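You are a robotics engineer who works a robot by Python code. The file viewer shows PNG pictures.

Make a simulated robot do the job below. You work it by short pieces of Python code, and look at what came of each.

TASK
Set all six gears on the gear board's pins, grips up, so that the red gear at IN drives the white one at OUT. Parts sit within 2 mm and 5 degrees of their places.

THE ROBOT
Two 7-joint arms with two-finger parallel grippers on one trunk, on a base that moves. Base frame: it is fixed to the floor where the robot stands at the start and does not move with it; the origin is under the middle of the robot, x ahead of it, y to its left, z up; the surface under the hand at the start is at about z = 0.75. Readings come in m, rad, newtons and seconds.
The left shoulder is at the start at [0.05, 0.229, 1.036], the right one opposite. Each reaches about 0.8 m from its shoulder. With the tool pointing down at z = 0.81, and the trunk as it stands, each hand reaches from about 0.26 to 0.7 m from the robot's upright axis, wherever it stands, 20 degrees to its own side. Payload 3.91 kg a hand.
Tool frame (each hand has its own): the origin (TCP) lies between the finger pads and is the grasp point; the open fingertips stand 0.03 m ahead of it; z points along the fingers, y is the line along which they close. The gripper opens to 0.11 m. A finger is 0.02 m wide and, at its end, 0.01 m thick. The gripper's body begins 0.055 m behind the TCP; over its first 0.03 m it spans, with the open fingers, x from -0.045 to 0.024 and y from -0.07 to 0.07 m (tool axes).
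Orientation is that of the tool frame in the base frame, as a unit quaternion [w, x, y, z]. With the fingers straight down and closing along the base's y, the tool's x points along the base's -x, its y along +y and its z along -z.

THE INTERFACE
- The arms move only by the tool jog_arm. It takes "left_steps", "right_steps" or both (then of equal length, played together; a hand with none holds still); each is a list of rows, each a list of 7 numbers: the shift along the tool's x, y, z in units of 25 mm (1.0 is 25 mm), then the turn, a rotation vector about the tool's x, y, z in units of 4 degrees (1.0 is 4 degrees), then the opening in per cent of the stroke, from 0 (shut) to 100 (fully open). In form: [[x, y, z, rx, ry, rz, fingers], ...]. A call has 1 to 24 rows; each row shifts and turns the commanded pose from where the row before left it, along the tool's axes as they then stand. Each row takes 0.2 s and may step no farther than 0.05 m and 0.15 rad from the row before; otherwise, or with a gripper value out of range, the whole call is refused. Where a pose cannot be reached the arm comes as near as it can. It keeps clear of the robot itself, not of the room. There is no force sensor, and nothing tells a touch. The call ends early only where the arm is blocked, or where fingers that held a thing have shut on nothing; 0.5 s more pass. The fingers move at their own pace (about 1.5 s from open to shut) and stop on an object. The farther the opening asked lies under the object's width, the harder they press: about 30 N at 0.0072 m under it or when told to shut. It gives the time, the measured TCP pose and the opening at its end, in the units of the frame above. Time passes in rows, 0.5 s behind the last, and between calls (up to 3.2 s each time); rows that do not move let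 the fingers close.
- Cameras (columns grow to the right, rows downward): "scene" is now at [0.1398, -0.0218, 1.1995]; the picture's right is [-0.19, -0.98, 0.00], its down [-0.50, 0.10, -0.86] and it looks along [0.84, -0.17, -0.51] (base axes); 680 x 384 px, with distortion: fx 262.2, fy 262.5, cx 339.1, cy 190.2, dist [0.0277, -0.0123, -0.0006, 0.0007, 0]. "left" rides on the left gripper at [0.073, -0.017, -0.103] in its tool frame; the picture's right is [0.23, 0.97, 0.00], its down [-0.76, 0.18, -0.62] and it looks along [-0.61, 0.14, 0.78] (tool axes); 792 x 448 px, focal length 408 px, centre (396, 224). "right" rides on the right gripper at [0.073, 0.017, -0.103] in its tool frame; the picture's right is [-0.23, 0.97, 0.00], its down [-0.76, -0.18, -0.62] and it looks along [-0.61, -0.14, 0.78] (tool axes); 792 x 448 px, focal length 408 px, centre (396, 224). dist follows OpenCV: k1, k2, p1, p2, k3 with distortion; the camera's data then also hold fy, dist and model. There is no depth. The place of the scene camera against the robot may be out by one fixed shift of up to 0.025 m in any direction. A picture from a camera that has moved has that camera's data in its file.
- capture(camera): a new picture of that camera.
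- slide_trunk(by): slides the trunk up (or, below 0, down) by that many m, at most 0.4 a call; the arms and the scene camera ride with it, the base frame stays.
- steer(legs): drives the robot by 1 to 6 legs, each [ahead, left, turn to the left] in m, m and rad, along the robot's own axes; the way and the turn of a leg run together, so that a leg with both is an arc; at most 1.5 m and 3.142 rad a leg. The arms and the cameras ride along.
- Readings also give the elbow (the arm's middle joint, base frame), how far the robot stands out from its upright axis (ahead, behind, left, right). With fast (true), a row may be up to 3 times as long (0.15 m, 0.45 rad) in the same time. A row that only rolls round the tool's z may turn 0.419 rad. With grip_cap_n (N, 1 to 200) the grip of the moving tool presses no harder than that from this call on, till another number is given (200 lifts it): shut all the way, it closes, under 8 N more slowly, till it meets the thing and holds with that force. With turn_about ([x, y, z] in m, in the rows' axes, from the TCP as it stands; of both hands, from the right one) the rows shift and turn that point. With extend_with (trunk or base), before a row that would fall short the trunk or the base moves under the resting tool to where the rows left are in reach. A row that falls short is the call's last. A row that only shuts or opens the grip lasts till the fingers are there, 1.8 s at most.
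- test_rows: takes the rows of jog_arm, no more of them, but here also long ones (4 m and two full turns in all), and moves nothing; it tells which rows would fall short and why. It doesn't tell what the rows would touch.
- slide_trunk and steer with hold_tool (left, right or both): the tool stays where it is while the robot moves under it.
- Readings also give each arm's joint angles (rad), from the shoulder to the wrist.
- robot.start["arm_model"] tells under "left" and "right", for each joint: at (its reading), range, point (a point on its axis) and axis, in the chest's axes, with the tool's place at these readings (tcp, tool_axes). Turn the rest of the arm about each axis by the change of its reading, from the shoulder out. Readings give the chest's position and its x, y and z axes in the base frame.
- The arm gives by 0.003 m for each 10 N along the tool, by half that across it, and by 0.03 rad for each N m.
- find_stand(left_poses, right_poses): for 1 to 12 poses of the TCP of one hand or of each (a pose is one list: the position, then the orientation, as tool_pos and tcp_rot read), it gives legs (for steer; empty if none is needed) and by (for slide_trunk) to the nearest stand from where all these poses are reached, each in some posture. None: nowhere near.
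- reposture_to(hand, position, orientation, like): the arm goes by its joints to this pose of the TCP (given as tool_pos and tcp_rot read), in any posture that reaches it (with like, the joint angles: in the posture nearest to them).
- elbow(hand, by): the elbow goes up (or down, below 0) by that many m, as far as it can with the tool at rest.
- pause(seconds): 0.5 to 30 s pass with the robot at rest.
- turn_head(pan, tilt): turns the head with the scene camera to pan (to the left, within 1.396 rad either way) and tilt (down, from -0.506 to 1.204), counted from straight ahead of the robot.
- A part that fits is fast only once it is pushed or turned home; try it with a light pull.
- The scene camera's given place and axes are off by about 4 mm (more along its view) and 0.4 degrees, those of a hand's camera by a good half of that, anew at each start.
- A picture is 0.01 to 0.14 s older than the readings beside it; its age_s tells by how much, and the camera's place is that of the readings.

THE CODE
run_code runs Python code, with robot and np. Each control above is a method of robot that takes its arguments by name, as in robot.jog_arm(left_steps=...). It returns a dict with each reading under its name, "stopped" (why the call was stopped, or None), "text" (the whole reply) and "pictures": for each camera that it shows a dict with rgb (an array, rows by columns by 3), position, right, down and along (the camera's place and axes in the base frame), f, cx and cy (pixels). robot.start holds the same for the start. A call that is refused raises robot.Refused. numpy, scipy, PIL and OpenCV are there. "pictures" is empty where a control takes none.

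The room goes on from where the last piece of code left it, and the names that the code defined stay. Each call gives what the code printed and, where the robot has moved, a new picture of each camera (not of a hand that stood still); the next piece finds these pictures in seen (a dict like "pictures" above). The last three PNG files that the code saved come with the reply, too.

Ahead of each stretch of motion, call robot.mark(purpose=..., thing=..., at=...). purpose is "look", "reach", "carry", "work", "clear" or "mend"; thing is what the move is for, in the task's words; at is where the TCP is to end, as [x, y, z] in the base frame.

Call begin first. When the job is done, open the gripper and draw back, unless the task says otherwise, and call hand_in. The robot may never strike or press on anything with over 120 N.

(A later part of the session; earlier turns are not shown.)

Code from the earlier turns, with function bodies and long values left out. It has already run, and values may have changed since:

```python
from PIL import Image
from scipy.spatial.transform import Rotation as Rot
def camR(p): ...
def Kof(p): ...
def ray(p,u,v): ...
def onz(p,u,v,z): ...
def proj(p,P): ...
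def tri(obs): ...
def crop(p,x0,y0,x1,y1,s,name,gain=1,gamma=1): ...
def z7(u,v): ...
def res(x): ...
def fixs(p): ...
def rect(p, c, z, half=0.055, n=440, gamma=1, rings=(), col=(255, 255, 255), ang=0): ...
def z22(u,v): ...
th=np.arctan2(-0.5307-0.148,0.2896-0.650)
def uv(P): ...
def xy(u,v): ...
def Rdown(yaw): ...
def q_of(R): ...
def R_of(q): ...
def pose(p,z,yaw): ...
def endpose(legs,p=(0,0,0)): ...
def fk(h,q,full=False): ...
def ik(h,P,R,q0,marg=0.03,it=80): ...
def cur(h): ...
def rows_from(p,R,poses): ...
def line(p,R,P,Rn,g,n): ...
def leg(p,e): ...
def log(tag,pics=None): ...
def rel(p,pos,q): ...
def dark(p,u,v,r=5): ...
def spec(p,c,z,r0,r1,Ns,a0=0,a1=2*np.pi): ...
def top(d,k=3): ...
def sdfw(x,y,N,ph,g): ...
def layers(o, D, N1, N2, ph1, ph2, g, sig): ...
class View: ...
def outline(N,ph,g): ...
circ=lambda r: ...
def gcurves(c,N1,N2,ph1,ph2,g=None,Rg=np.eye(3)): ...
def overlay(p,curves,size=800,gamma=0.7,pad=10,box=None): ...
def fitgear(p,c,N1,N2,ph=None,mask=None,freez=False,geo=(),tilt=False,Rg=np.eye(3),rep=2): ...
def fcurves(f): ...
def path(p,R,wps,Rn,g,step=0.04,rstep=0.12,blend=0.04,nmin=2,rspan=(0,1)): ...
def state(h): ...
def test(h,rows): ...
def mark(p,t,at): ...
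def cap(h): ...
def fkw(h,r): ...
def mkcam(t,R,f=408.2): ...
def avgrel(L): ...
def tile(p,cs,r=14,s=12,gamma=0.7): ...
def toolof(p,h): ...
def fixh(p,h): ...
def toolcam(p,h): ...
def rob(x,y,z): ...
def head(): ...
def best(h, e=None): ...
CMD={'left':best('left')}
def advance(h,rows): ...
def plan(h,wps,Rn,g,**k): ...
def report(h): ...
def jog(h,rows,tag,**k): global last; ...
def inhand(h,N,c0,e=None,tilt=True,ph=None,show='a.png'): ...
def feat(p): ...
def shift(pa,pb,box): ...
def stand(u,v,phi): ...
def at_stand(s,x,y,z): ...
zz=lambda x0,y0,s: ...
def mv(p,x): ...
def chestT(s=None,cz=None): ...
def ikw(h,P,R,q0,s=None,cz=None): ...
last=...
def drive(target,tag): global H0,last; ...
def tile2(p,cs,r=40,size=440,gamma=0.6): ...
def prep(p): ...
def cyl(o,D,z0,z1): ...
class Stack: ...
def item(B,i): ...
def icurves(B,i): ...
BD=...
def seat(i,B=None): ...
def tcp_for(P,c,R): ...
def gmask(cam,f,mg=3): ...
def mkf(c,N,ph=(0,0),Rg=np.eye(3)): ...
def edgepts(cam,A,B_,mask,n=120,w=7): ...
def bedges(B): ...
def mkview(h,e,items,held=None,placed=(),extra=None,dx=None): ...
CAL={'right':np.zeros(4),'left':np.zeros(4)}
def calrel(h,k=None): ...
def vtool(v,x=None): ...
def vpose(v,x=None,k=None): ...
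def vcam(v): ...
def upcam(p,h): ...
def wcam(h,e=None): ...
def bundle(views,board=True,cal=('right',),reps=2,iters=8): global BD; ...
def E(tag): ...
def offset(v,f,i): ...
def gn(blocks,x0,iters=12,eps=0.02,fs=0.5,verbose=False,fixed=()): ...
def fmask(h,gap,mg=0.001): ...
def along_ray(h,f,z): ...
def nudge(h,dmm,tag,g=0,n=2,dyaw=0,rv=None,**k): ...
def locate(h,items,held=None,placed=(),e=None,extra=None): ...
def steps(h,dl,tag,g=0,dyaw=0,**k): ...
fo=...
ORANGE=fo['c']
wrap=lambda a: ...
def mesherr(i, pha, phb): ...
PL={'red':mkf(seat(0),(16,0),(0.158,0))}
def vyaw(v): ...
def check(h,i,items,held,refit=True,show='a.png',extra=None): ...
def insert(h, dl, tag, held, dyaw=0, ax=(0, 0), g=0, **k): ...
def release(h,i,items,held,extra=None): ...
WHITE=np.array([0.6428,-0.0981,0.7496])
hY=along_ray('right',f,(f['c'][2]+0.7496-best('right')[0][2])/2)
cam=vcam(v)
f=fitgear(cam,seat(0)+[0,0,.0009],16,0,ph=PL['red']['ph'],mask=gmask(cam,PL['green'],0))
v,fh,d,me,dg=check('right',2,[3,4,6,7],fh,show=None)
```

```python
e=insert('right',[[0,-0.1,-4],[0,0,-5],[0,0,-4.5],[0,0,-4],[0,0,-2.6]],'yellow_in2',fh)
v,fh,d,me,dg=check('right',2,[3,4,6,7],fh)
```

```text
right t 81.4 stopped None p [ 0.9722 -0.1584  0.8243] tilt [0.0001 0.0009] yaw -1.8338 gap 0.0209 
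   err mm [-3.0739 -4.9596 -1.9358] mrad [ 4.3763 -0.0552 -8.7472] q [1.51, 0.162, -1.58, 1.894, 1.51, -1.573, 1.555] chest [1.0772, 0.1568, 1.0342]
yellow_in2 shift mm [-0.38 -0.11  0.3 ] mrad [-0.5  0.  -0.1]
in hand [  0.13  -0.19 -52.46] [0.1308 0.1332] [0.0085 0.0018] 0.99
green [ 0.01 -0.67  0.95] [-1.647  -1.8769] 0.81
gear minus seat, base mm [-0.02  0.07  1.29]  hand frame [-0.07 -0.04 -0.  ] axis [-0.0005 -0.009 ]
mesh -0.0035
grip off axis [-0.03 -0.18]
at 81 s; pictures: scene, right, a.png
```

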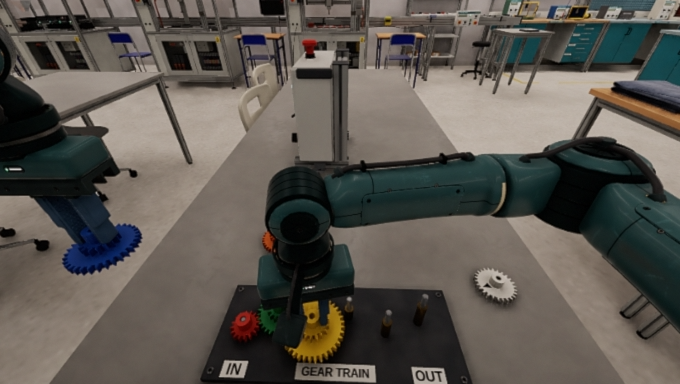

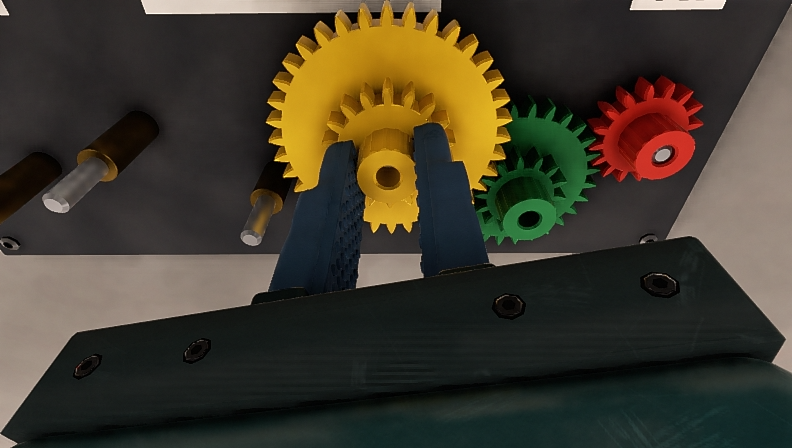

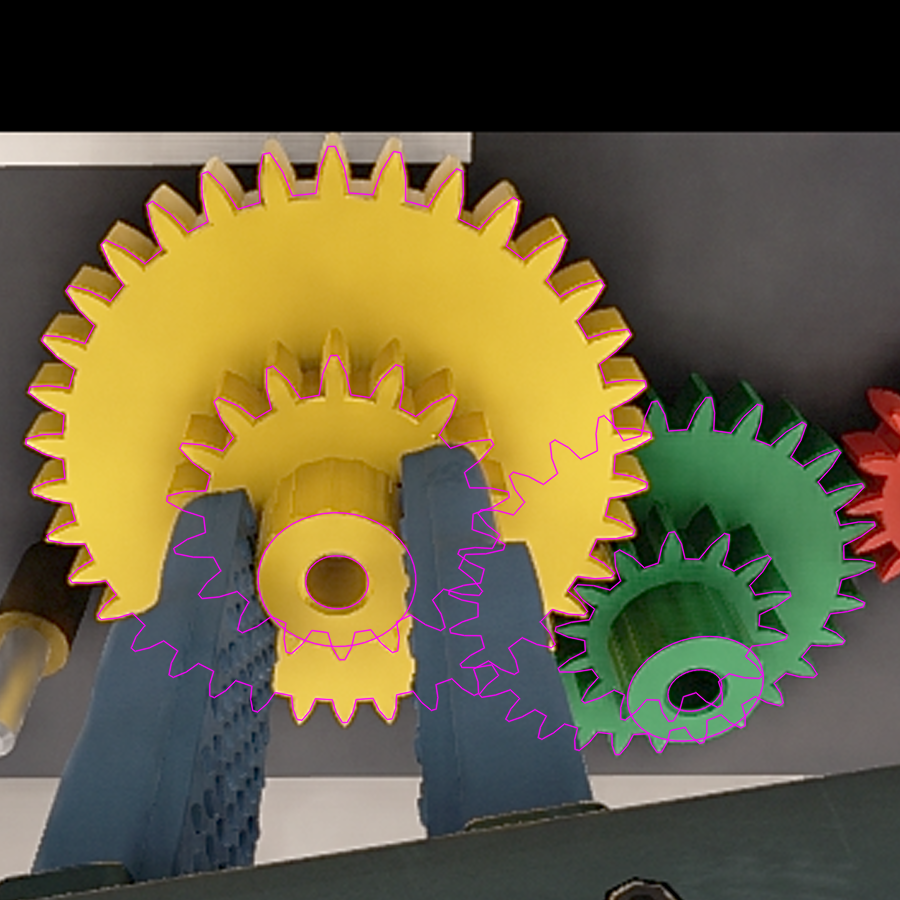

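```python
v=release('right',2,[3,4],fh)
p,R=CMD['right'];bias=np.array([0.003,0.003,0.003]);T=WHITE+[0,0,0.085]+bias
rows=plan('right',[p+[0,0,0.08],np.r_[T[:2],0.90],T],Rot.from_rotvec([-0.003,0,0.006]).as_matrix()@Rdown(th+0.15),42,step=0.038,blend=0.04);t=test('right',rows+[[0,0,1.7,0,0,0,42]]);print(len(rows),t)
if 'every' in t and last['right_finger_gap']>0.035:
    mark('reach','white gear',WHITE+[0,0,0.042])
    e=jog('right',rows,'white_pre')
# blue in the left hand, and the left camera against known things
e=log('leftlook',{'left':cap('left')});report('left')
hB=inhand('left',(31,15),[0.0005,0,-0.0522],ph=[0.147,0.325],show='b.png')
cam=wcam('left');f=fitgear(cam,ORANGE,34,20,ph=fo['ph'],freez=False);print(f['c'],ORANGE,f['ph'],f['rms'])
print(onz(cam,*dark(cam,198,53,5),0.7607),BD['xy'][7])
```

```text
right t 82.4 stopped None p [ 0.9718 -0.1579  0.8234] tilt [ 0.0004 -0.0002] yaw -1.8343 gap 0.0419 
   err mm [-3.4489 -4.5076 -2.8657] mrad [ 3.2944 -0.3636 -9.1701] q [1.51, 0.162, -1.58, 1.894, 1.508, -1.573, 1.555] chest [1.0771, 0.1567, 1.0341]
yellow_rel shift mm [-0.17 -0.75  0.63] mrad [-1.1  0.6  0.1]
yellow minus seat [-0.05  0.01  1.36] [-1.7016 -1.7036] [-0.0013 -0.0044] 0.92
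16 every row is in reach
right t 85.9 stopped None p [ 0.6433 -0.0986  0.834 ] tilt [ 0.0034 -0.0018] yaw -1.9103 gap 0.0468 
   err mm [-2.5216 -3.5162 -3.6338] mrad [ 1.23   -3.3599 -7.3126] q [1.433, 1.108, -1.442, 1.974, 1.518, -1.597, 0.761] chest [1.0765, 0.1564, 1.0355]
left t 85.9 stopped None p [ 1.2001 -0.3104  0.9603] tilt [ 0.0001 -0.0015] yaw -2.0097 gap 0.0196 
   err mm [-0.0717 -2.1029  0.6493] mrad [-1.0103 -0.1859 -0.5619] q [1.787, 1.236, -1.422, 2.058, -1.337, 1.845, -2.281] chest [1.0765, 0.1564, 1.0355]
   gear in hand frame [  0.6921   0.056  -52.7422] ph [0.1503 0.3228] axis [0.0054 0.0079] rms 0.445
[ 0.9584 -0.3837  0.7496] [ 0.9593 -0.3826  0.7496] [-0.0054  0.107 ] 0.5200925565623247
[ 1.061  -0.2872  0.7607] [1060.7639 -286.6104]
at 86 s; pictures: scene, right, a.png, b.png
```

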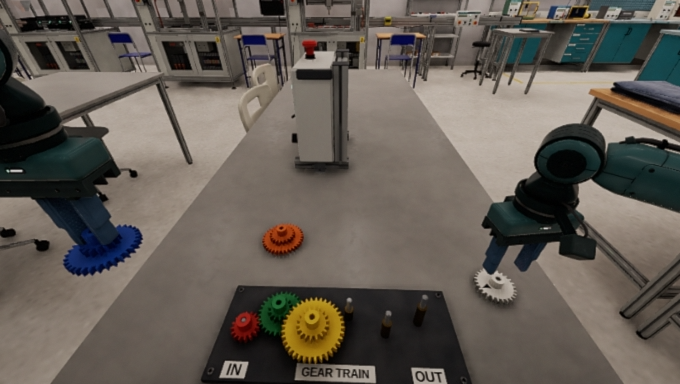

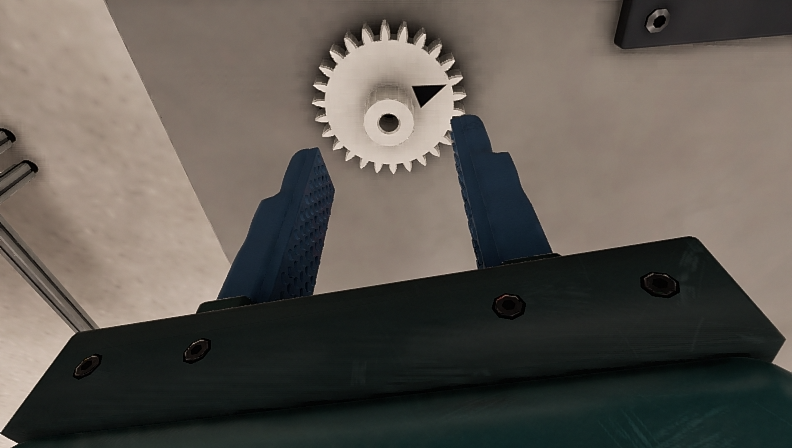

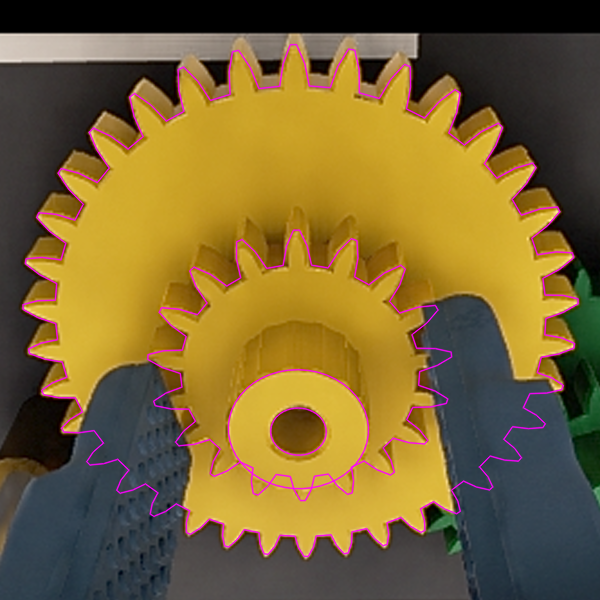

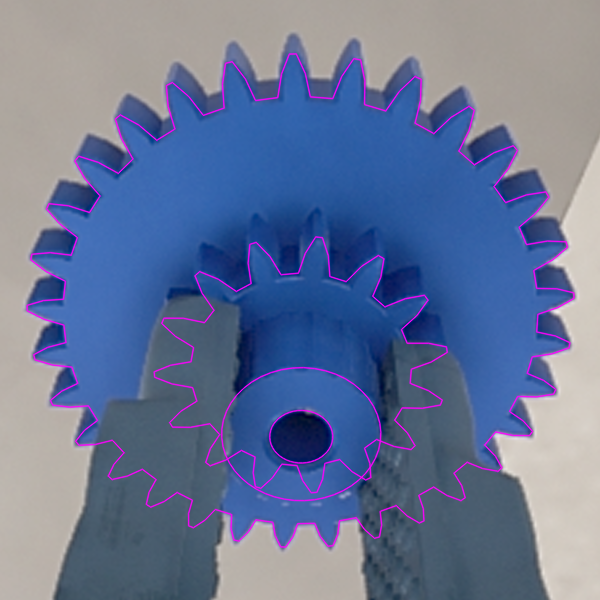

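```python
hB=along_ray('left',hB,-0.0523);hB['ph'][0]=0.148
y0=th-0.12;yaw=y0+mesherr(3,PL['yellow']['ph'][1],y0+hB['ph'][0]);print(yaw-y0)
Rn=Rdown(yaw);T=tcp_for(seat(3)+[0,0,0.032],hB['c'],Rn)+[0,0.001,0]
rows=plan('left',[T+[0,0,0.055],T],Rn,0,step=0.028,blend=0.035);t=test('left',rows+[[0,0,1.3,0,0,0,0]]);print(T,len(rows),t)
if 'every' in t:
    mark('carry','blue gear',tcp_for(seat(3),hB['c'],Rn))
    e=jog('left',rows,'blue_over')
    v,fh,d,me,dg=check('left',3,[4,5,6,7],hB)
    cam=vcam(v);Image.fromarray(np.hstack([overlay(cam,icurves(BD,i),size=330) for i in(0,4,5,6,7)])).save('b.png')
```

```text
0.08945647980102622
[ 0.9106 -0.1575  0.8661] 18 every row is in reach
left t 90.4 stopped None p [ 0.9094 -0.1594  0.8658] tilt [ 0.0014 -0.0049] yaw -2.0909 gap 0.0196 
   err mm [-1.1457 -1.8336 -0.2561] mrad [-4.8567 -1.3989 -1.4131] q [1.649, 0.241, -1.585, 1.874, -1.499, 1.555, -1.59] chest [1.0764, 0.1564, 1.0356]
blue_over shift mm [-0.76  0.76 -0.2 ] mrad [-2.3 -1.6 -4.3]
in hand [  0.44   0.04 -52.05] [0.1505 0.3258] [0.0101 0.0065] 0.51
yellow [ 0.05 -0.05  1.36] [-1.702  -1.7061] 0.7
gear minus seat, base mm [-1.71 -0.45 31.79]  hand frame [ 1.24 -1.26  0.  ] axis [-0.0024 -0.0048]
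mesh 0.0047
grip off axis [-1.78 -0.58]
at 90 s; pictures: scene, left, a.png, b.png
```

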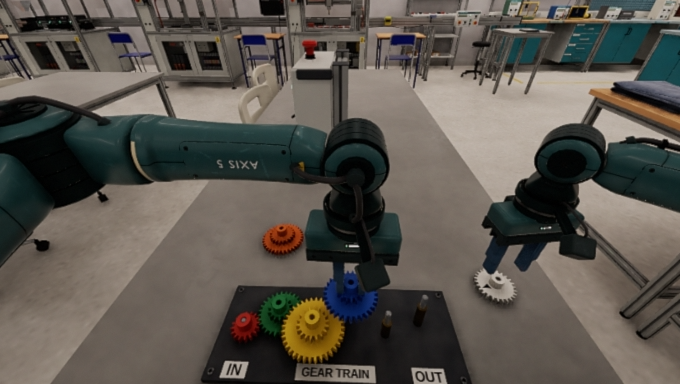

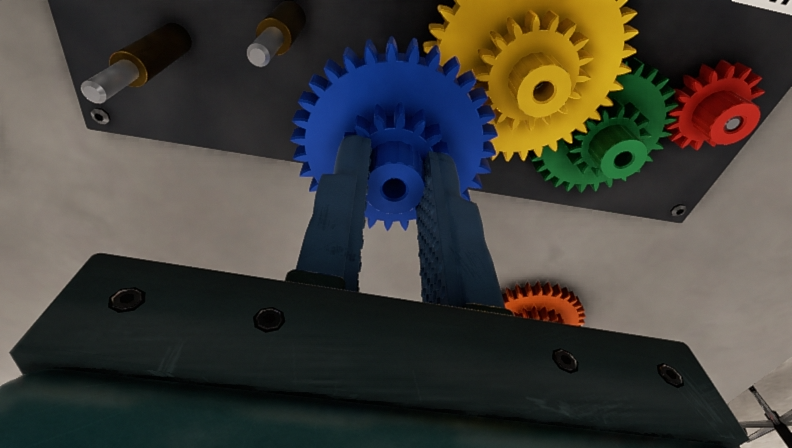

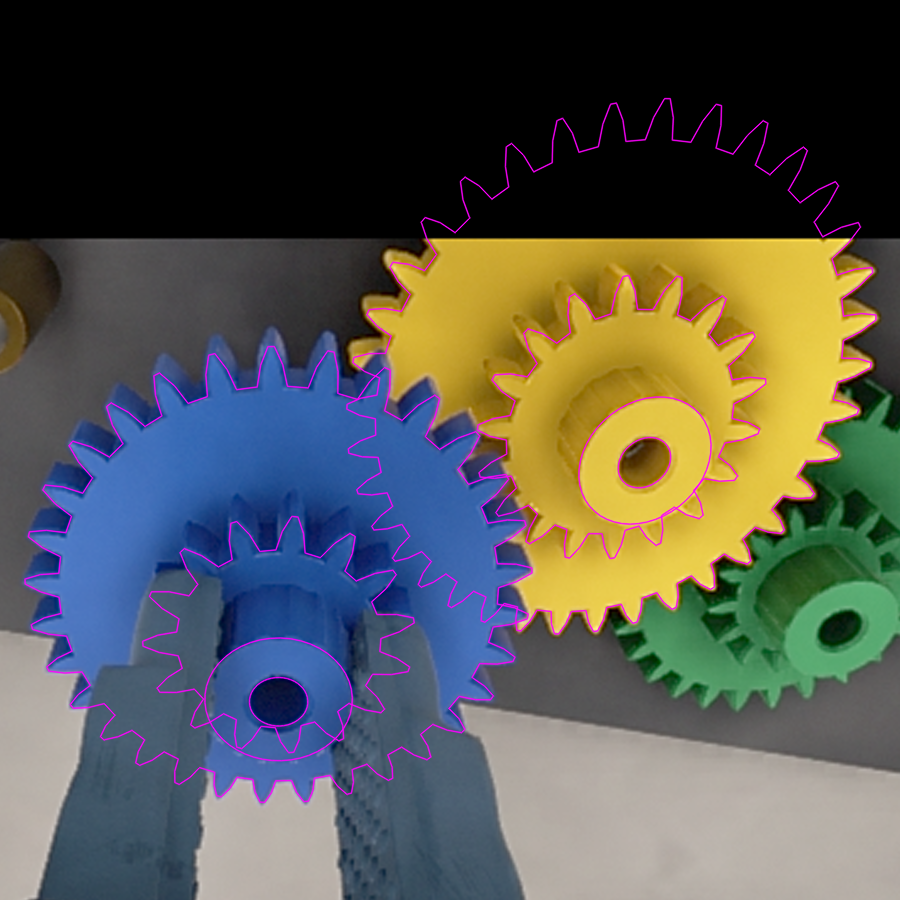

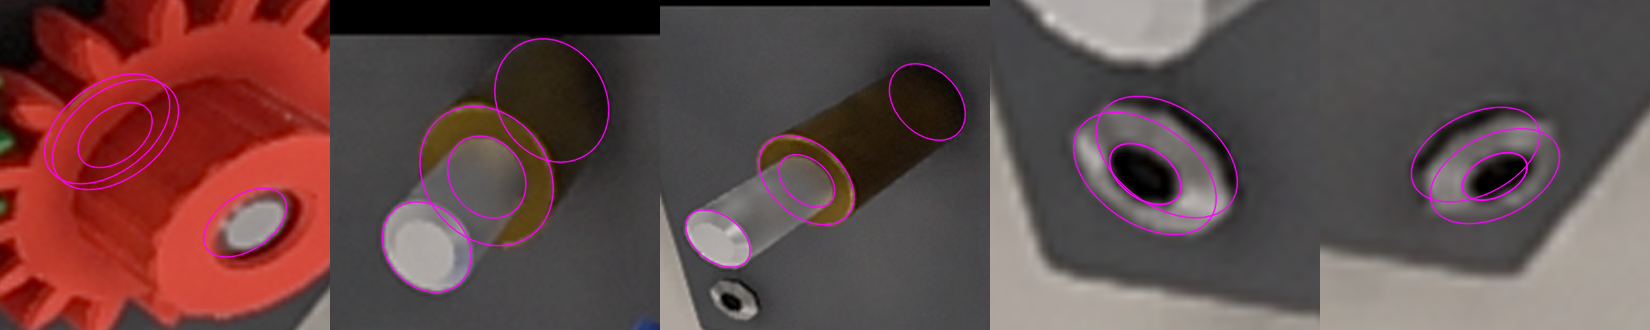

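```python
VB=v;bundle([v],board=False,cal=('left',));print(CAL)
v,fh,d,me,dg=check('left',3,[4,5,6,7],fh,show=None)
e=insert('left',[[-d[0],-d[1],-2],[0,0,-2.2]],'blue_al1',fh,dyaw=me)
v,fh,d,me,dg=check('left',3,[4,5,6,7],fh,show=None)
```

```text
blue_over shift mm [-0.77  0.67 -0.26] mrad [-0.1  0.  -0.4]
{'right': array([ 0.4615, -0.5876, -0.1813,  0.    ]), 'left': array([-0.5632, -0.4107,  0.9267,  0.    ])}
blue_over shift mm [-0.77  0.69 -0.27] mrad [-0.3  0.  -0.4]
in hand [  0.47   0.09 -52.01] [0.1458 0.322 ] [0.0075 0.005 ] 0.52
yellow [-0.05 -0.13  1.36] [-1.7023 -1.7067] 0.7
gear minus seat, base mm [-1.78 -0.46 31.76]  hand frame [ 1.28 -1.31  0.  ] axis [-0.0008 -0.0039]
mesh 0.0057
grip off axis [-1.8  -0.57]
left t 91.1 stopped None p [ 0.9123 -0.1598  0.8627] tilt [ 0.0001 -0.0059] yaw -2.0827 gap 0.0196 
   err mm [-0.033  -2.7282  0.836 ] mrad [-5.884  -0.1231  1.0855] q [1.646, 0.25, -1.588, 1.885, -1.506, 1.552, -1.58] chest [1.0764, 0.1564, 1.0356]
blue_al1 shift mm [-0.65  0.35 -0.07] mrad [ 0.2 -1.   0.3]
in hand [  0.51   0.07 -52.09] [0.1464 0.3197] [0.0074 0.0036] 0.49
yellow [-0.08 -0.11  1.36] [-1.7018 -1.708 ] 0.64
gear minus seat, base mm [ 1.19 -1.29 28.78]  hand frame [ 0.54  1.67 -0.01] axis [-0.0016 -0.0026]
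mesh -0.0029
grip off axis [ 1.14 -1.36]
at 91 s; pictures: scene, left
```

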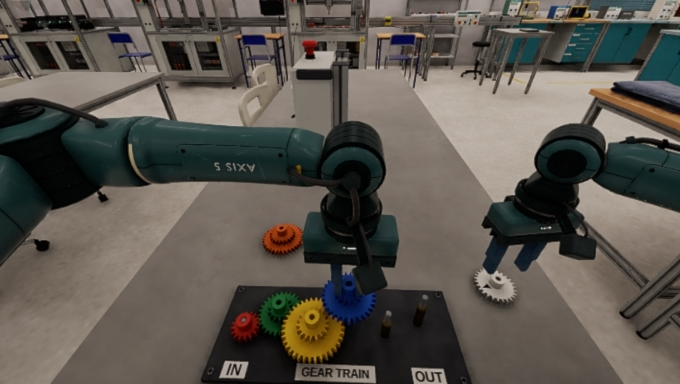

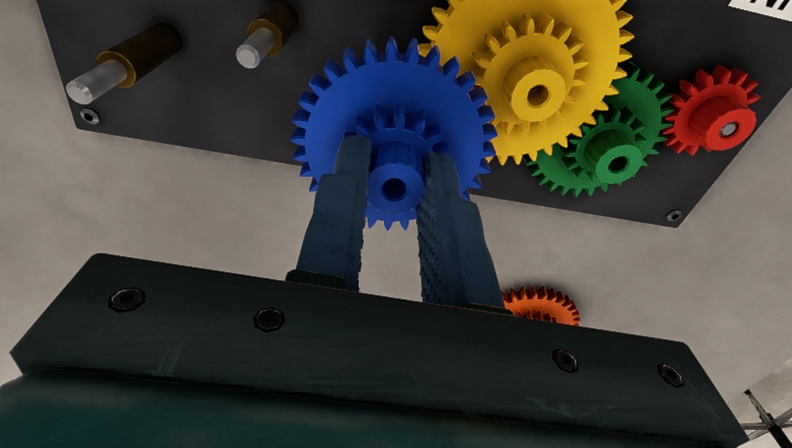

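```python
e=insert('left',[[-0.6*d[0],-0.6*d[1],-1],[0,0,-1.2]],'blue_al2',fh)
v,fh,d,me,dg=check('left',3,[4,5,6,7],fh,show=None)
if np.hypot(*d[:2])<0.8:
    e=insert('left',[[-0.5*d[0],-0.5*d[1],-1.5],[0,0,-2.5],[0,0,-3]],'blue_in1',fh)
    v,fh,d,me,dg=check('left',3,[4,5,6,7],fh,show=None)
```

```text
left t 92.0 stopped None p [ 0.9116 -0.1584  0.8602] tilt [ 0.0002 -0.0046] yaw -2.083 gap 0.0196 
   err mm [ 0.0326 -2.0984  0.4802] mrad [-4.6181 -0.2302  0.7591] q [1.641, 0.246, -1.593, 1.885, -1.511, 1.546, -1.576] chest [1.0764, 0.1564, 1.0356]
blue_al2 shift mm [-0.56  0.25 -0.54] mrad [-0.2 -1.1  0.5]
in hand [  0.48   0.08 -52.11] [0.1469 0.3228] [0.0083 0.0041] 0.48
yellow [-0.05 -0.11  1.36] [-1.7027 -1.7107] 0.66
gear minus seat, base mm [ 0.67  0.08 25.74]  hand frame [-0.4   0.54 -0.  ] axis [-0.0018 -0.0044]
mesh -0.0017
grip off axis [ 0.62 -0.04]
left t 92.9 stopped None p [ 0.9115 -0.1595  0.8532] tilt [ 0.0007 -0.0048] yaw -2.0822 gap 0.0196 
   err mm [ 0.2624 -3.1882  0.5155] mrad [-4.8355 -0.6812  1.6159] q [1.628, 0.246, -1.604, 1.885, -1.527, 1.538, -1.576] chest [1.0764, 0.1564, 1.0356]
blue_in1 shift mm [-0.89  1.2  -0.29] mrad [-0.3 -1.  -0.2]
in hand [  0.45   0.07 -52.03] [0.1461 0.3207] [0.0088 0.0045] 0.51
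yellow [-0.11 -0.09  1.36] [-1.702  -1.7066] 0.71
gear minus seat, base mm [ 0.25 -0.09 19.1 ]  hand frame [-0.05  0.26 -0.  ] axis [-0.002  -0.0047]
mesh -0.0035
grip off axis [ 0.19 -0.22]
at 93 s; pictures: scene, left
```

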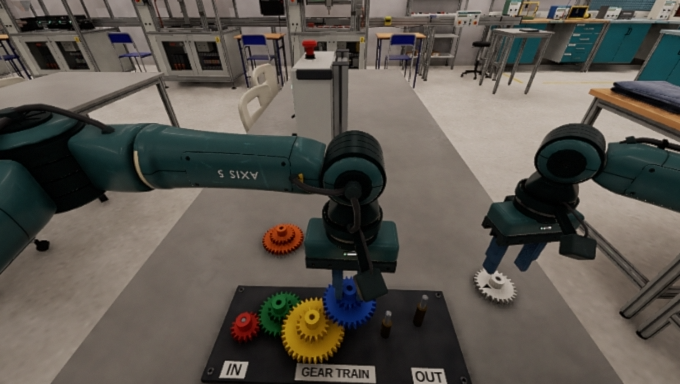

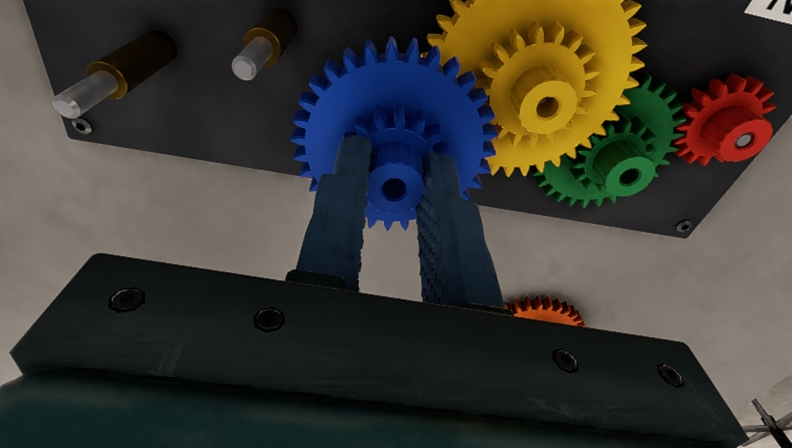

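```python
e=insert('left',[[-0.15,0,-3.5],[0,0,-4.7],[0,0,-4.3],[0,0,-3.8],[0,0,-2.5]],'blue_in2',fh)
v,fh,d,me,dg=check('left',3,[4,5,7],fh)
```

```text
left t 94.2 stopped None p [ 0.9112 -0.1587  0.8345] tilt [ 0.0014 -0.0095] yaw -2.081 gap 0.0196 
   err mm [ 0.0781 -2.4122  0.5816] mrad [-9.5043 -1.3645  2.7809] q [1.62, 0.239, -1.651, 1.885, -1.555, 1.497, -1.569] chest [1.076, 0.1562, 1.0343]
blue_in2 shift mm [-0.74  0.74  0.15] mrad [-0.3 -0.3 -0.1]
in hand [  0.38   0.09 -51.8 ] [0.1466 0.3224] [0.0074 0.0033] 0.44
yellow [-0.18 -0.03  1.36] [-1.7047 -1.7096] 0.69
gear minus seat, base mm [0.12 0.04 1.04]  hand frame [-0.09  0.09  0.  ] axis [-0.0024  0.0018]
mesh -0.0036
grip off axis [0.06 0.09]
at 94 s; pictures: scene, left, a.png
```

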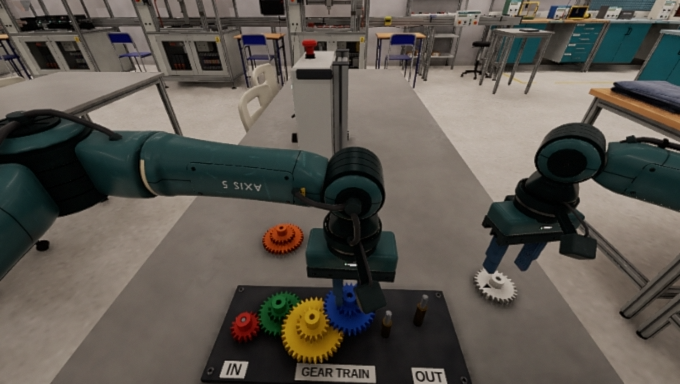

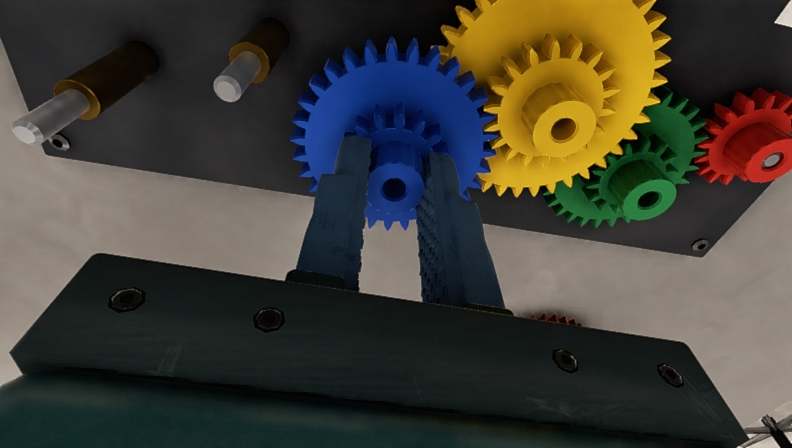

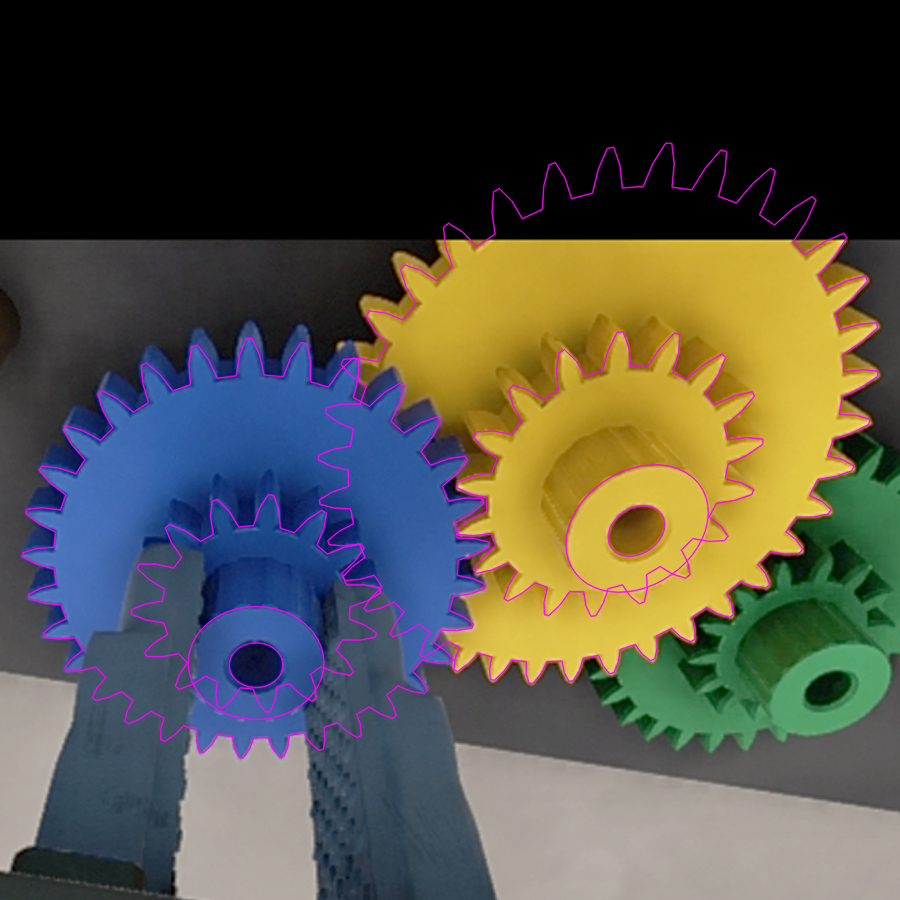

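```python
v=release('left',3,[4,5,7],fh)
ORANGE=np.array([0.9590,-0.3830,0.7496])
p,R=CMD['left'];T=ORANGE+[0,0.002,0.090]
rows=plan('left',[p+[0,0,0.055],np.r_[T[:2],0.875],T],Rot.from_rotvec([0.004,0,0]).as_matrix()@Rdown(th-0.05),42,step=0.036,blend=0.03);t=test('left',rows+[[0,0,1.6,0,0,0,42]]);print(len(rows),t)
if 'every' in t and last['left_finger_gap']>0.035:
    mark('reach','orange gear',ORANGE+[0,0,0.053])
    e=jog('left',rows,'orange_pre')
    cam=wcam('left');f=fitgear(cam,ORANGE,34,20,ph=[-0.008,0.1],mask=fmask('left',0.046));print(f['c'],f['ph'],f['rms'])
    Image.fromarray(overlay(cam,fcurves(f),size=600)).save('b.png')
```

```text
left t 94.9 stopped None p [ 0.9105 -0.1574  0.8344] tilt [-0.0002 -0.0038] yaw -2.082 gap 0.0415 
   err mm [-0.6348 -1.0995  0.4509] mrad [-3.8146  0.2296  1.7446] q [1.616, 0.241, -1.649, 1.885, -1.552, 1.494, -1.571] chest [1.0758, 0.1565, 1.0343]
blue_rel shift mm [-0.44  0.84 -0.03] mrad [ 0.4 -0.2 -0.2]
blue minus seat [0.05 0.12 1.12] [-1.9356 -1.7541] [ 0.0143 -0.016 ] 0.45
11 every row is in reach
left t 97.6 stopped None p [ 0.96   -0.3826  0.8411] tilt [-0.0019  0.0021] yaw -2.1091 gap 0.0465 
   err mm [ 0.9917 -1.65    1.4546] mrad [-1.9104  1.9162 -0.1974] q [1.587, 0.457, -1.606, 1.361, -1.548, 1.545, -2.335] chest [1.0759, 0.1563, 1.0343]
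[ 0.9595 -0.3831  0.7496] [-0.0104  0.1008] 0.5017390291586241
at 98 s; pictures: scene, left, a.png, b.png
```

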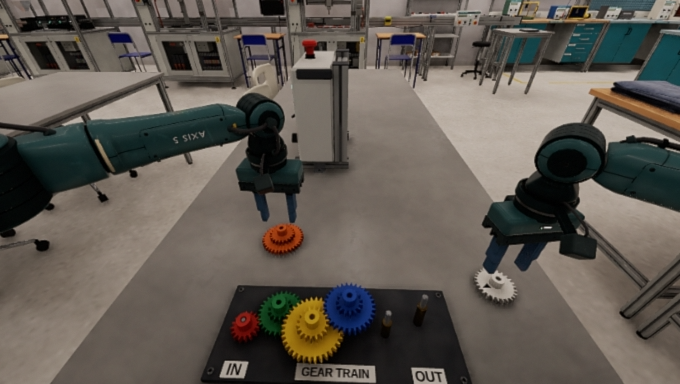

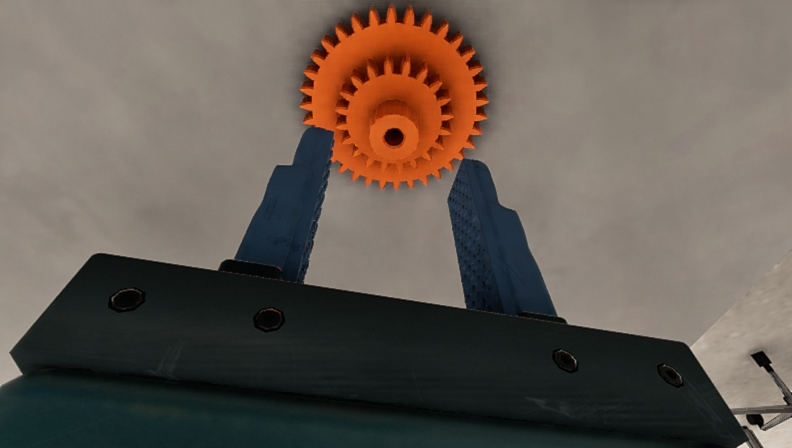

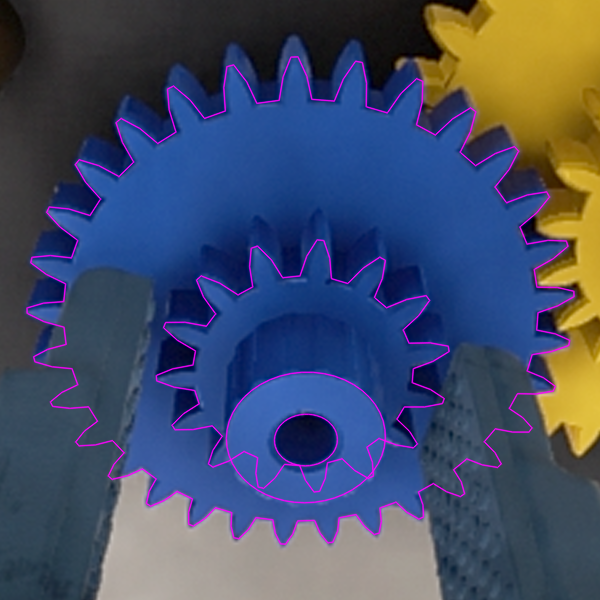

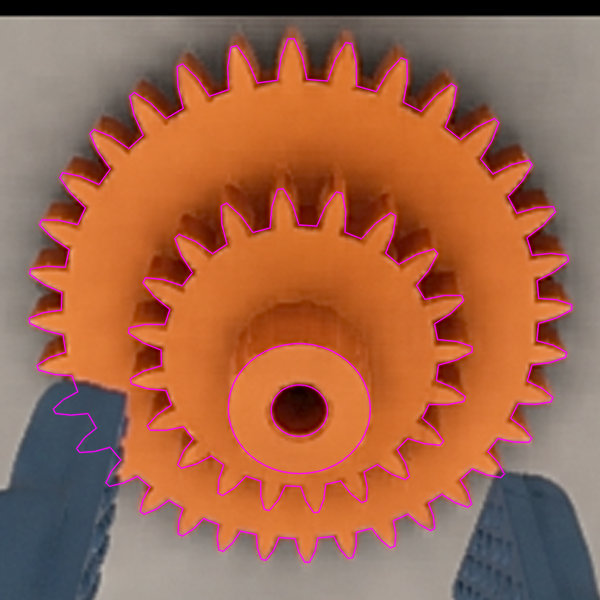

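```python
p,R=best('left');T=(f['c']+ORANGE)/2+[0,0,0.0533];phO=f['ph']+2.1091
e=nudge('left',(T-p)*1000,'orange_at',g=42,n=3,rv=[-0.001,-0.001,0])
f=inhand('left',(34,20),[0,0,-0.0535],tilt=False,ph=phO)
```

```text
left t 98.7 stopped None p [ 0.9595 -0.383   0.8026] tilt [-0.0017  0.0022] yaw -2.1096 gap 0.0465 
   err mm [ 1.2628 -1.5575  1.1277] mrad [-0.8074  2.6882 -0.6388] q [1.524, 0.452, -1.632, 1.349, -1.59, 1.482, -2.34] chest [1.0759, 0.1564, 1.0343]
   gear in hand frame [  0.1062  -0.4316 -54.5182] ph [2.0977 2.2096] axis [0. 0.] rms 0.545
at 99 s; pictures: scene, left, a.png
```

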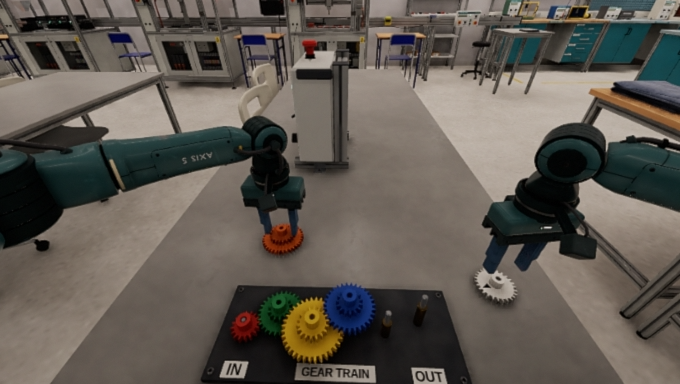

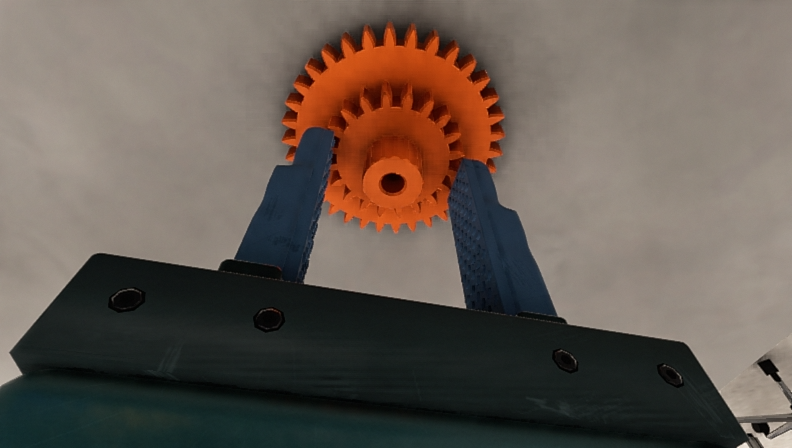

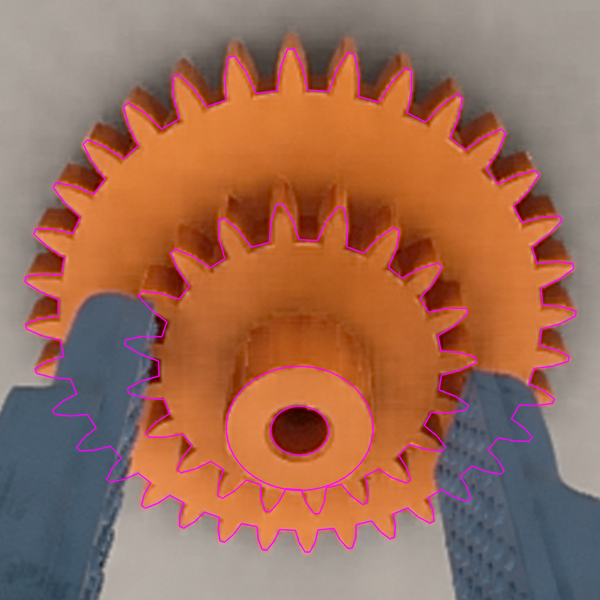

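```python
e=jog('left',[[0,-0.3/25,1.2/25,0,0,0,34],[0,0,0,0,0,0,0],[0,0,0,0,0,0,0]],'orange_grip')
f=inhand('left',(34,20),[0,0,-0.053],tilt=False,ph=f['ph'],show=None)
hO=along_ray('left',f,f['c'][2]+0.0003)
y0=th-0.12;yaw=y0+mesherr(4,PL['blue']['ph'][1],y0+hO['ph'][0]);print(yaw-y0)
Rn=Rot.from_rotvec([0.003,0,0]).as_matrix()@Rdown(yaw)
T=tcp_for(seat(4)+[0,0,0.0305],hO['c'],Rdown(yaw))+[0.0005,0.0015,0]
p,R=CMD['left'];rows=plan('left',[p+[0,0,0.085],np.r_[T[:2],0.925],T],Rn,0,step=0.028,blend=0.04);t=test('left',rows);print(T,len(rows),t)
if 0.017<last['left_finger_gap']<0.023 and 'every' in t:
    mark('carry','orange gear',tcp_for(seat(4),hO['c'],Rn))
    e=jog('left',rows,'orange_over')
    v,fh,d,me,dg=check('left',4,[5,6,7],hO)
    cam=vcam(v);Image.fromarray(np.hstack([overlay(cam,icurves(BD,i),size=330) for i in(0,5,6,7)])).save('b.png')
    f=fitgear(cam,PL['blue']['c'],31,15,ph=PL['blue']['ph'],mask=fmask('left',0.02)&gmask(upcam(cam,'left'),fh,2),freez=True,tilt=True);print((f['c']-seat(3))*1000,f['ph'],f['Rg'][:2,2])
```

```text
left t 99.6 stopped None p [ 0.9596 -0.3837  0.8009] tilt [-0.0021  0.0021] yaw -2.1095 gap 0.0203 
   err mm [ 1.5802 -2.4841  0.6994] mrad [-0.8626  3.1359 -0.5067] q [1.522, 0.452, -1.634, 1.349, -1.593, 1.477, -2.34] chest [1.0759, 0.1563, 1.0343]
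   gear in hand frame [  0.1072   0.1455 -52.6036] ph [2.0942 2.206 ] axis [0. 0.] rms 0.554
-0.07319040702957569
[ 0.8728 -0.1093  0.8756] 19 every row is in reach
left t 103.8 stopped None p [ 0.8722 -0.1108  0.8753] tilt [0.0026 0.0025] yaw -2.2527 gap 0.0202 
   err mm [-0.5999 -1.4185 -0.3   ] mrad [-0.476  -2.6062 -0.5175] q [1.688, 0.063, -1.583, 1.798, -1.454, 1.541, -1.651] chest [1.0755, 0.1574, 1.0355]
orange_over shift mm [ 0.13  0.2  -0.33] mrad [-0.9 -0.6  0.6]
in hand [ -0.25   0.18 -52.12] [2.095  2.2056] [0.0059 0.0013] 0.61
blue [ 0.09 -0.04  1.12] [-1.9409 -1.7717] 1.09
gear minus seat, base mm [ 0.38  0.47 30.05]  hand frame [-0.61 -0.   -0.  ] axis [-0.0058 -0.007 ]
mesh 0.007
grip off axis [0.22 0.28]
[ 0.0611 -0.0669  0.8875] [-1.9418 -1.7718] [ 0.0016 -0.0057]
at 104 s; pictures: scene, left, a.png, b.png
```

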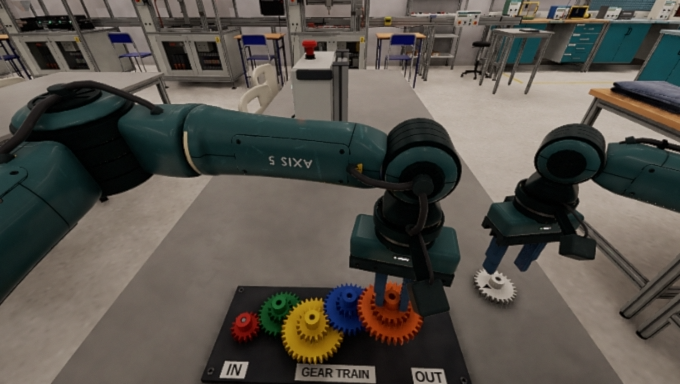

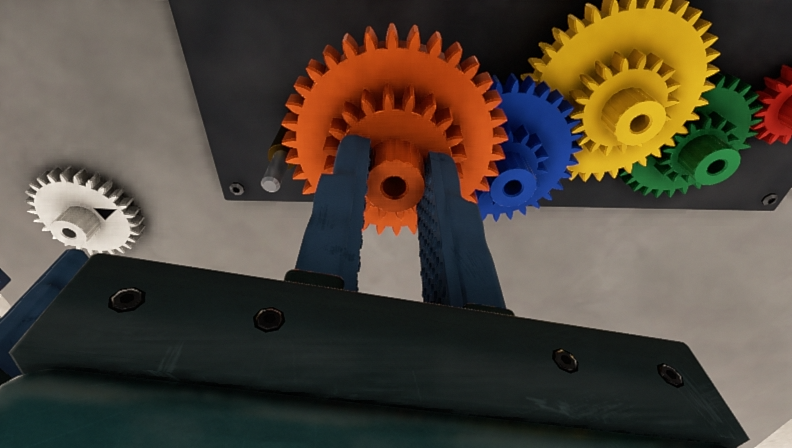

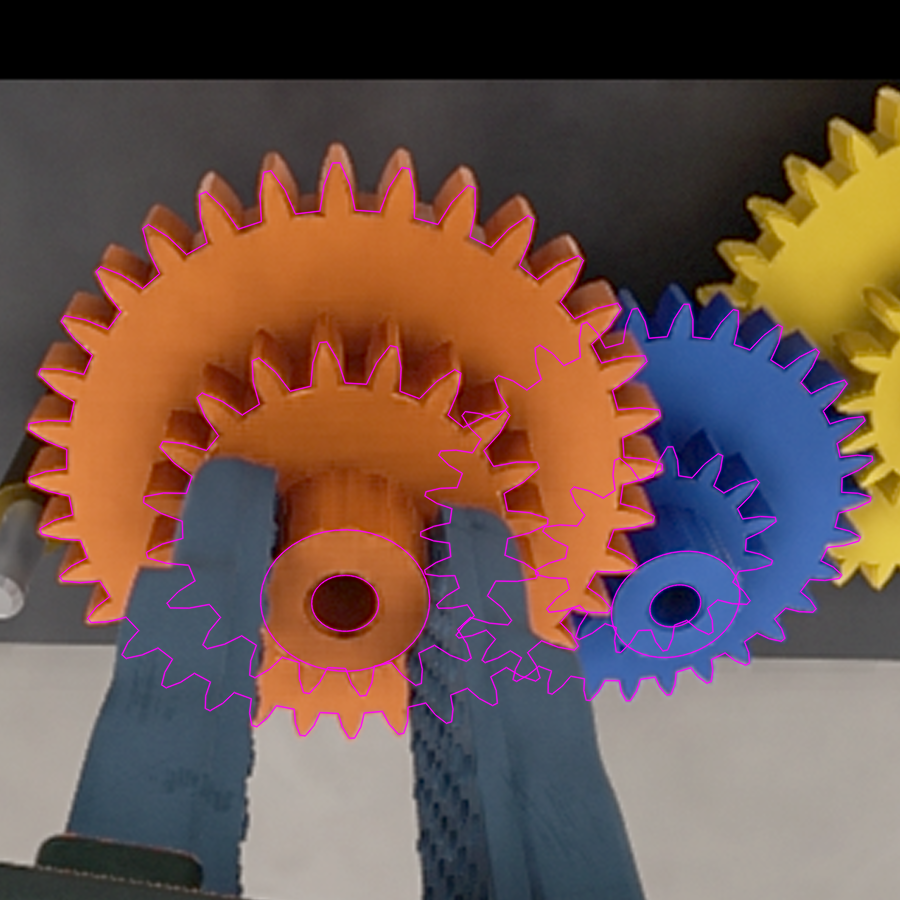

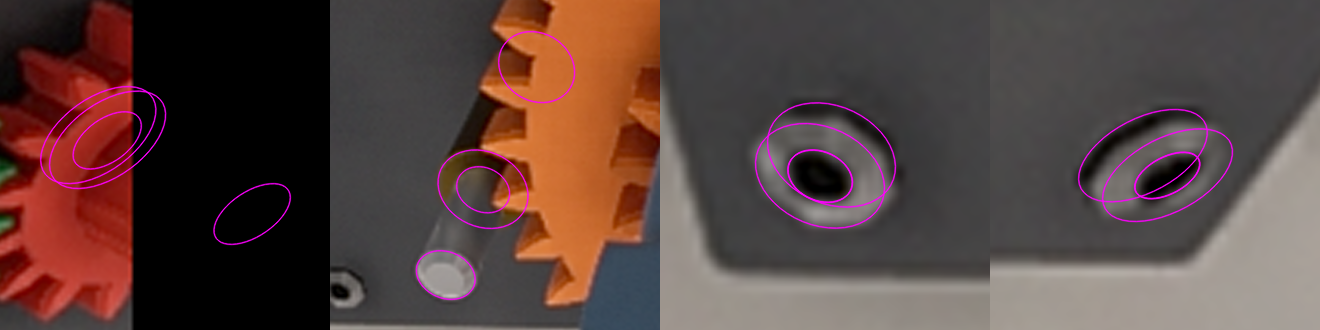

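```python
e=insert('left',[[-0.5*d[0],-0.5*d[1],-1.8],[0,0,-1.8]],'orange_al1',fh,dyaw=0.004)
v,fh,d,me,dg=check('left',4,[5,6,7],fh,show=None)
if np.hypot(*d[:2])<0.9:
    e=insert('left',[[-0.55*d[0],-0.55*d[1],-1.2],[0,0,-2.5],[0,0,-3.3]],'orange_in1',fh)
    v,fh,d,me,dg=check('left',4,[5,6,7],fh,show=None)
```

```text
left t 104.6 stopped None p [ 0.8741 -0.1109  0.8727] tilt [0.003 0.002] yaw -2.2534 gap 0.0202 
   err mm [ 1.4352 -1.2816  0.7055] mrad [-1.0344 -3.0057 -5.2454] q [1.684, 0.066, -1.587, 1.801, -1.459, 1.538, -1.651] chest [1.0756, 0.1574, 1.0355]
orange_al1 shift mm [-0.71 -0.17 -0.33] mrad [-0.4  0.2  0.6]
in hand [ -0.25   0.16 -52.13] [2.0947 2.2048] [0.0055 0.0006] 0.61
blue [ 0.15 -0.08  1.12] [-1.9407 -1.7706] 1.09
gear minus seat, base mm [ 1.34  0.02 27.45]  hand frame [-0.86  1.03 -0.  ] axis [-0.0058 -0.0062]
mesh 0.0075
grip off axis [ 1.18 -0.16]
at 105 s; pictures: scene
```

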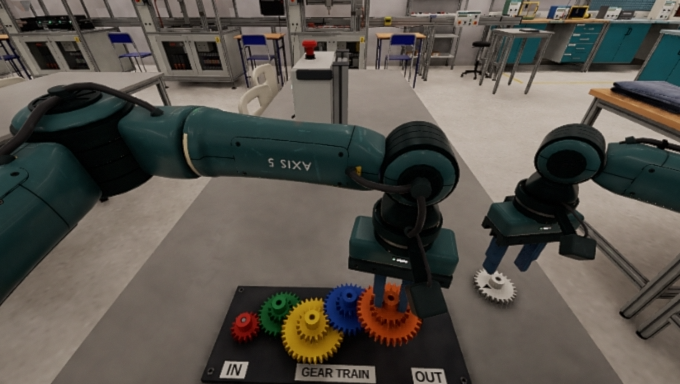

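```python
e=insert('left',[[-1.0,0,-0.7],[0,0,-1.3],[0,0,-2.5],[0,0,-3]],'orange_in1',fh)
v,fh,d,me,dg=check('left',4,[5,6,7],fh,show=None)
```

```text
left t 105.8 stopped None p [ 0.8718 -0.1105  0.8663] tilt [0.0029 0.0006] yaw -2.254 gap 0.02 
   err mm [ 0.2174 -0.9637  1.799 ] mrad [-2.4259 -2.8965 -5.8353] q [1.674, 0.061, -1.599, 1.798, -1.473, 1.529, -1.651] chest [1.0756, 0.1574, 1.0355]
orange_in1 shift mm [ 0.06 -0.34 -0.48] mrad [-0.5 -0.   1.1]
in hand [ -0.78   0.26 -52.11] [2.0443 2.157 ] [ 0.0216 -0.0025] 0.63
blue [ 0.14 -0.03  1.12] [-1.9409 -1.7755] 1.08
gear minus seat, base mm [ 0.31  0.43 20.92]  hand frame [-0.53 -0.03 -0.  ] axis [-0.0184 -0.0152]
mesh 0.0602
grip off axis [-0.2  0. ]
at 106 s; pictures: scene, left
```

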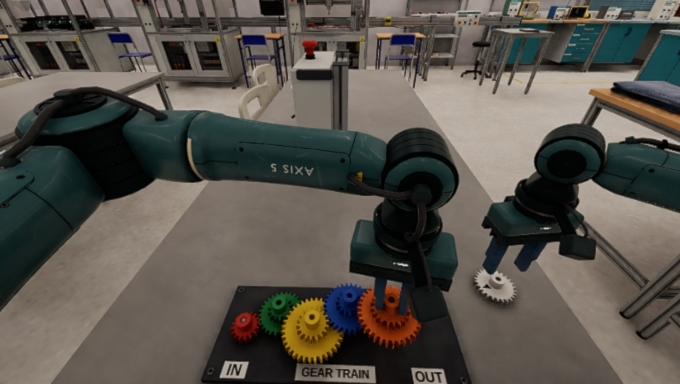

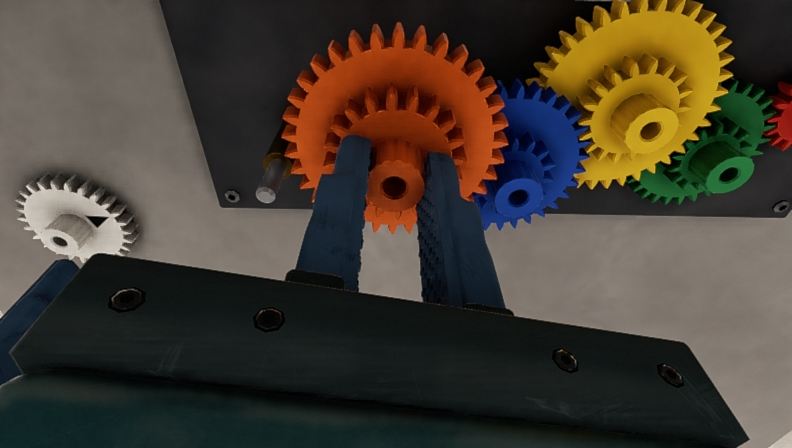

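```python
e=insert('left',[[-0.15,-0.2,-1.5],[0,0,-3.7],[0,0,-3]],'orange_in2',fh,dyaw=0.056,ax=(-0.013,-0.010))
v,fh,d,me,dg=check('left',4,[5,6,7],fh)
```

```text
left t 106.7 stopped None p [ 0.8731 -0.1113  0.8566] tilt [-0.0138 -0.0057] yaw -2.1949 gap 0.02 
   err mm [ 0.948  -2.0586  0.3244] mrad [ 1.5895  0.9073 -2.8545] q [1.662, 0.07, -1.616, 1.819, -1.504, 1.503, -1.58] chest [1.0755, 0.1573, 1.0355]
orange_in2 shift mm [-0.54  0.61  0.12] mrad [-0.7  0.8  0.4]
in hand [ -0.78   0.21 -52.15] [2.0427 2.1566] [0.0239 0.    ] 0.65
blue [-0.02  0.02  1.12] [-1.9391 -1.7659] 1.08
gear minus seat, base mm [ 0.01  0.33 11.8 ]  hand frame [-0.27 -0.18  0.  ] axis [ 0.0007 -0.013 ]
mesh -0.0008
grip off axis [ 0.03 -0.04]
at 107 s; pictures: scene, left, a.png
```

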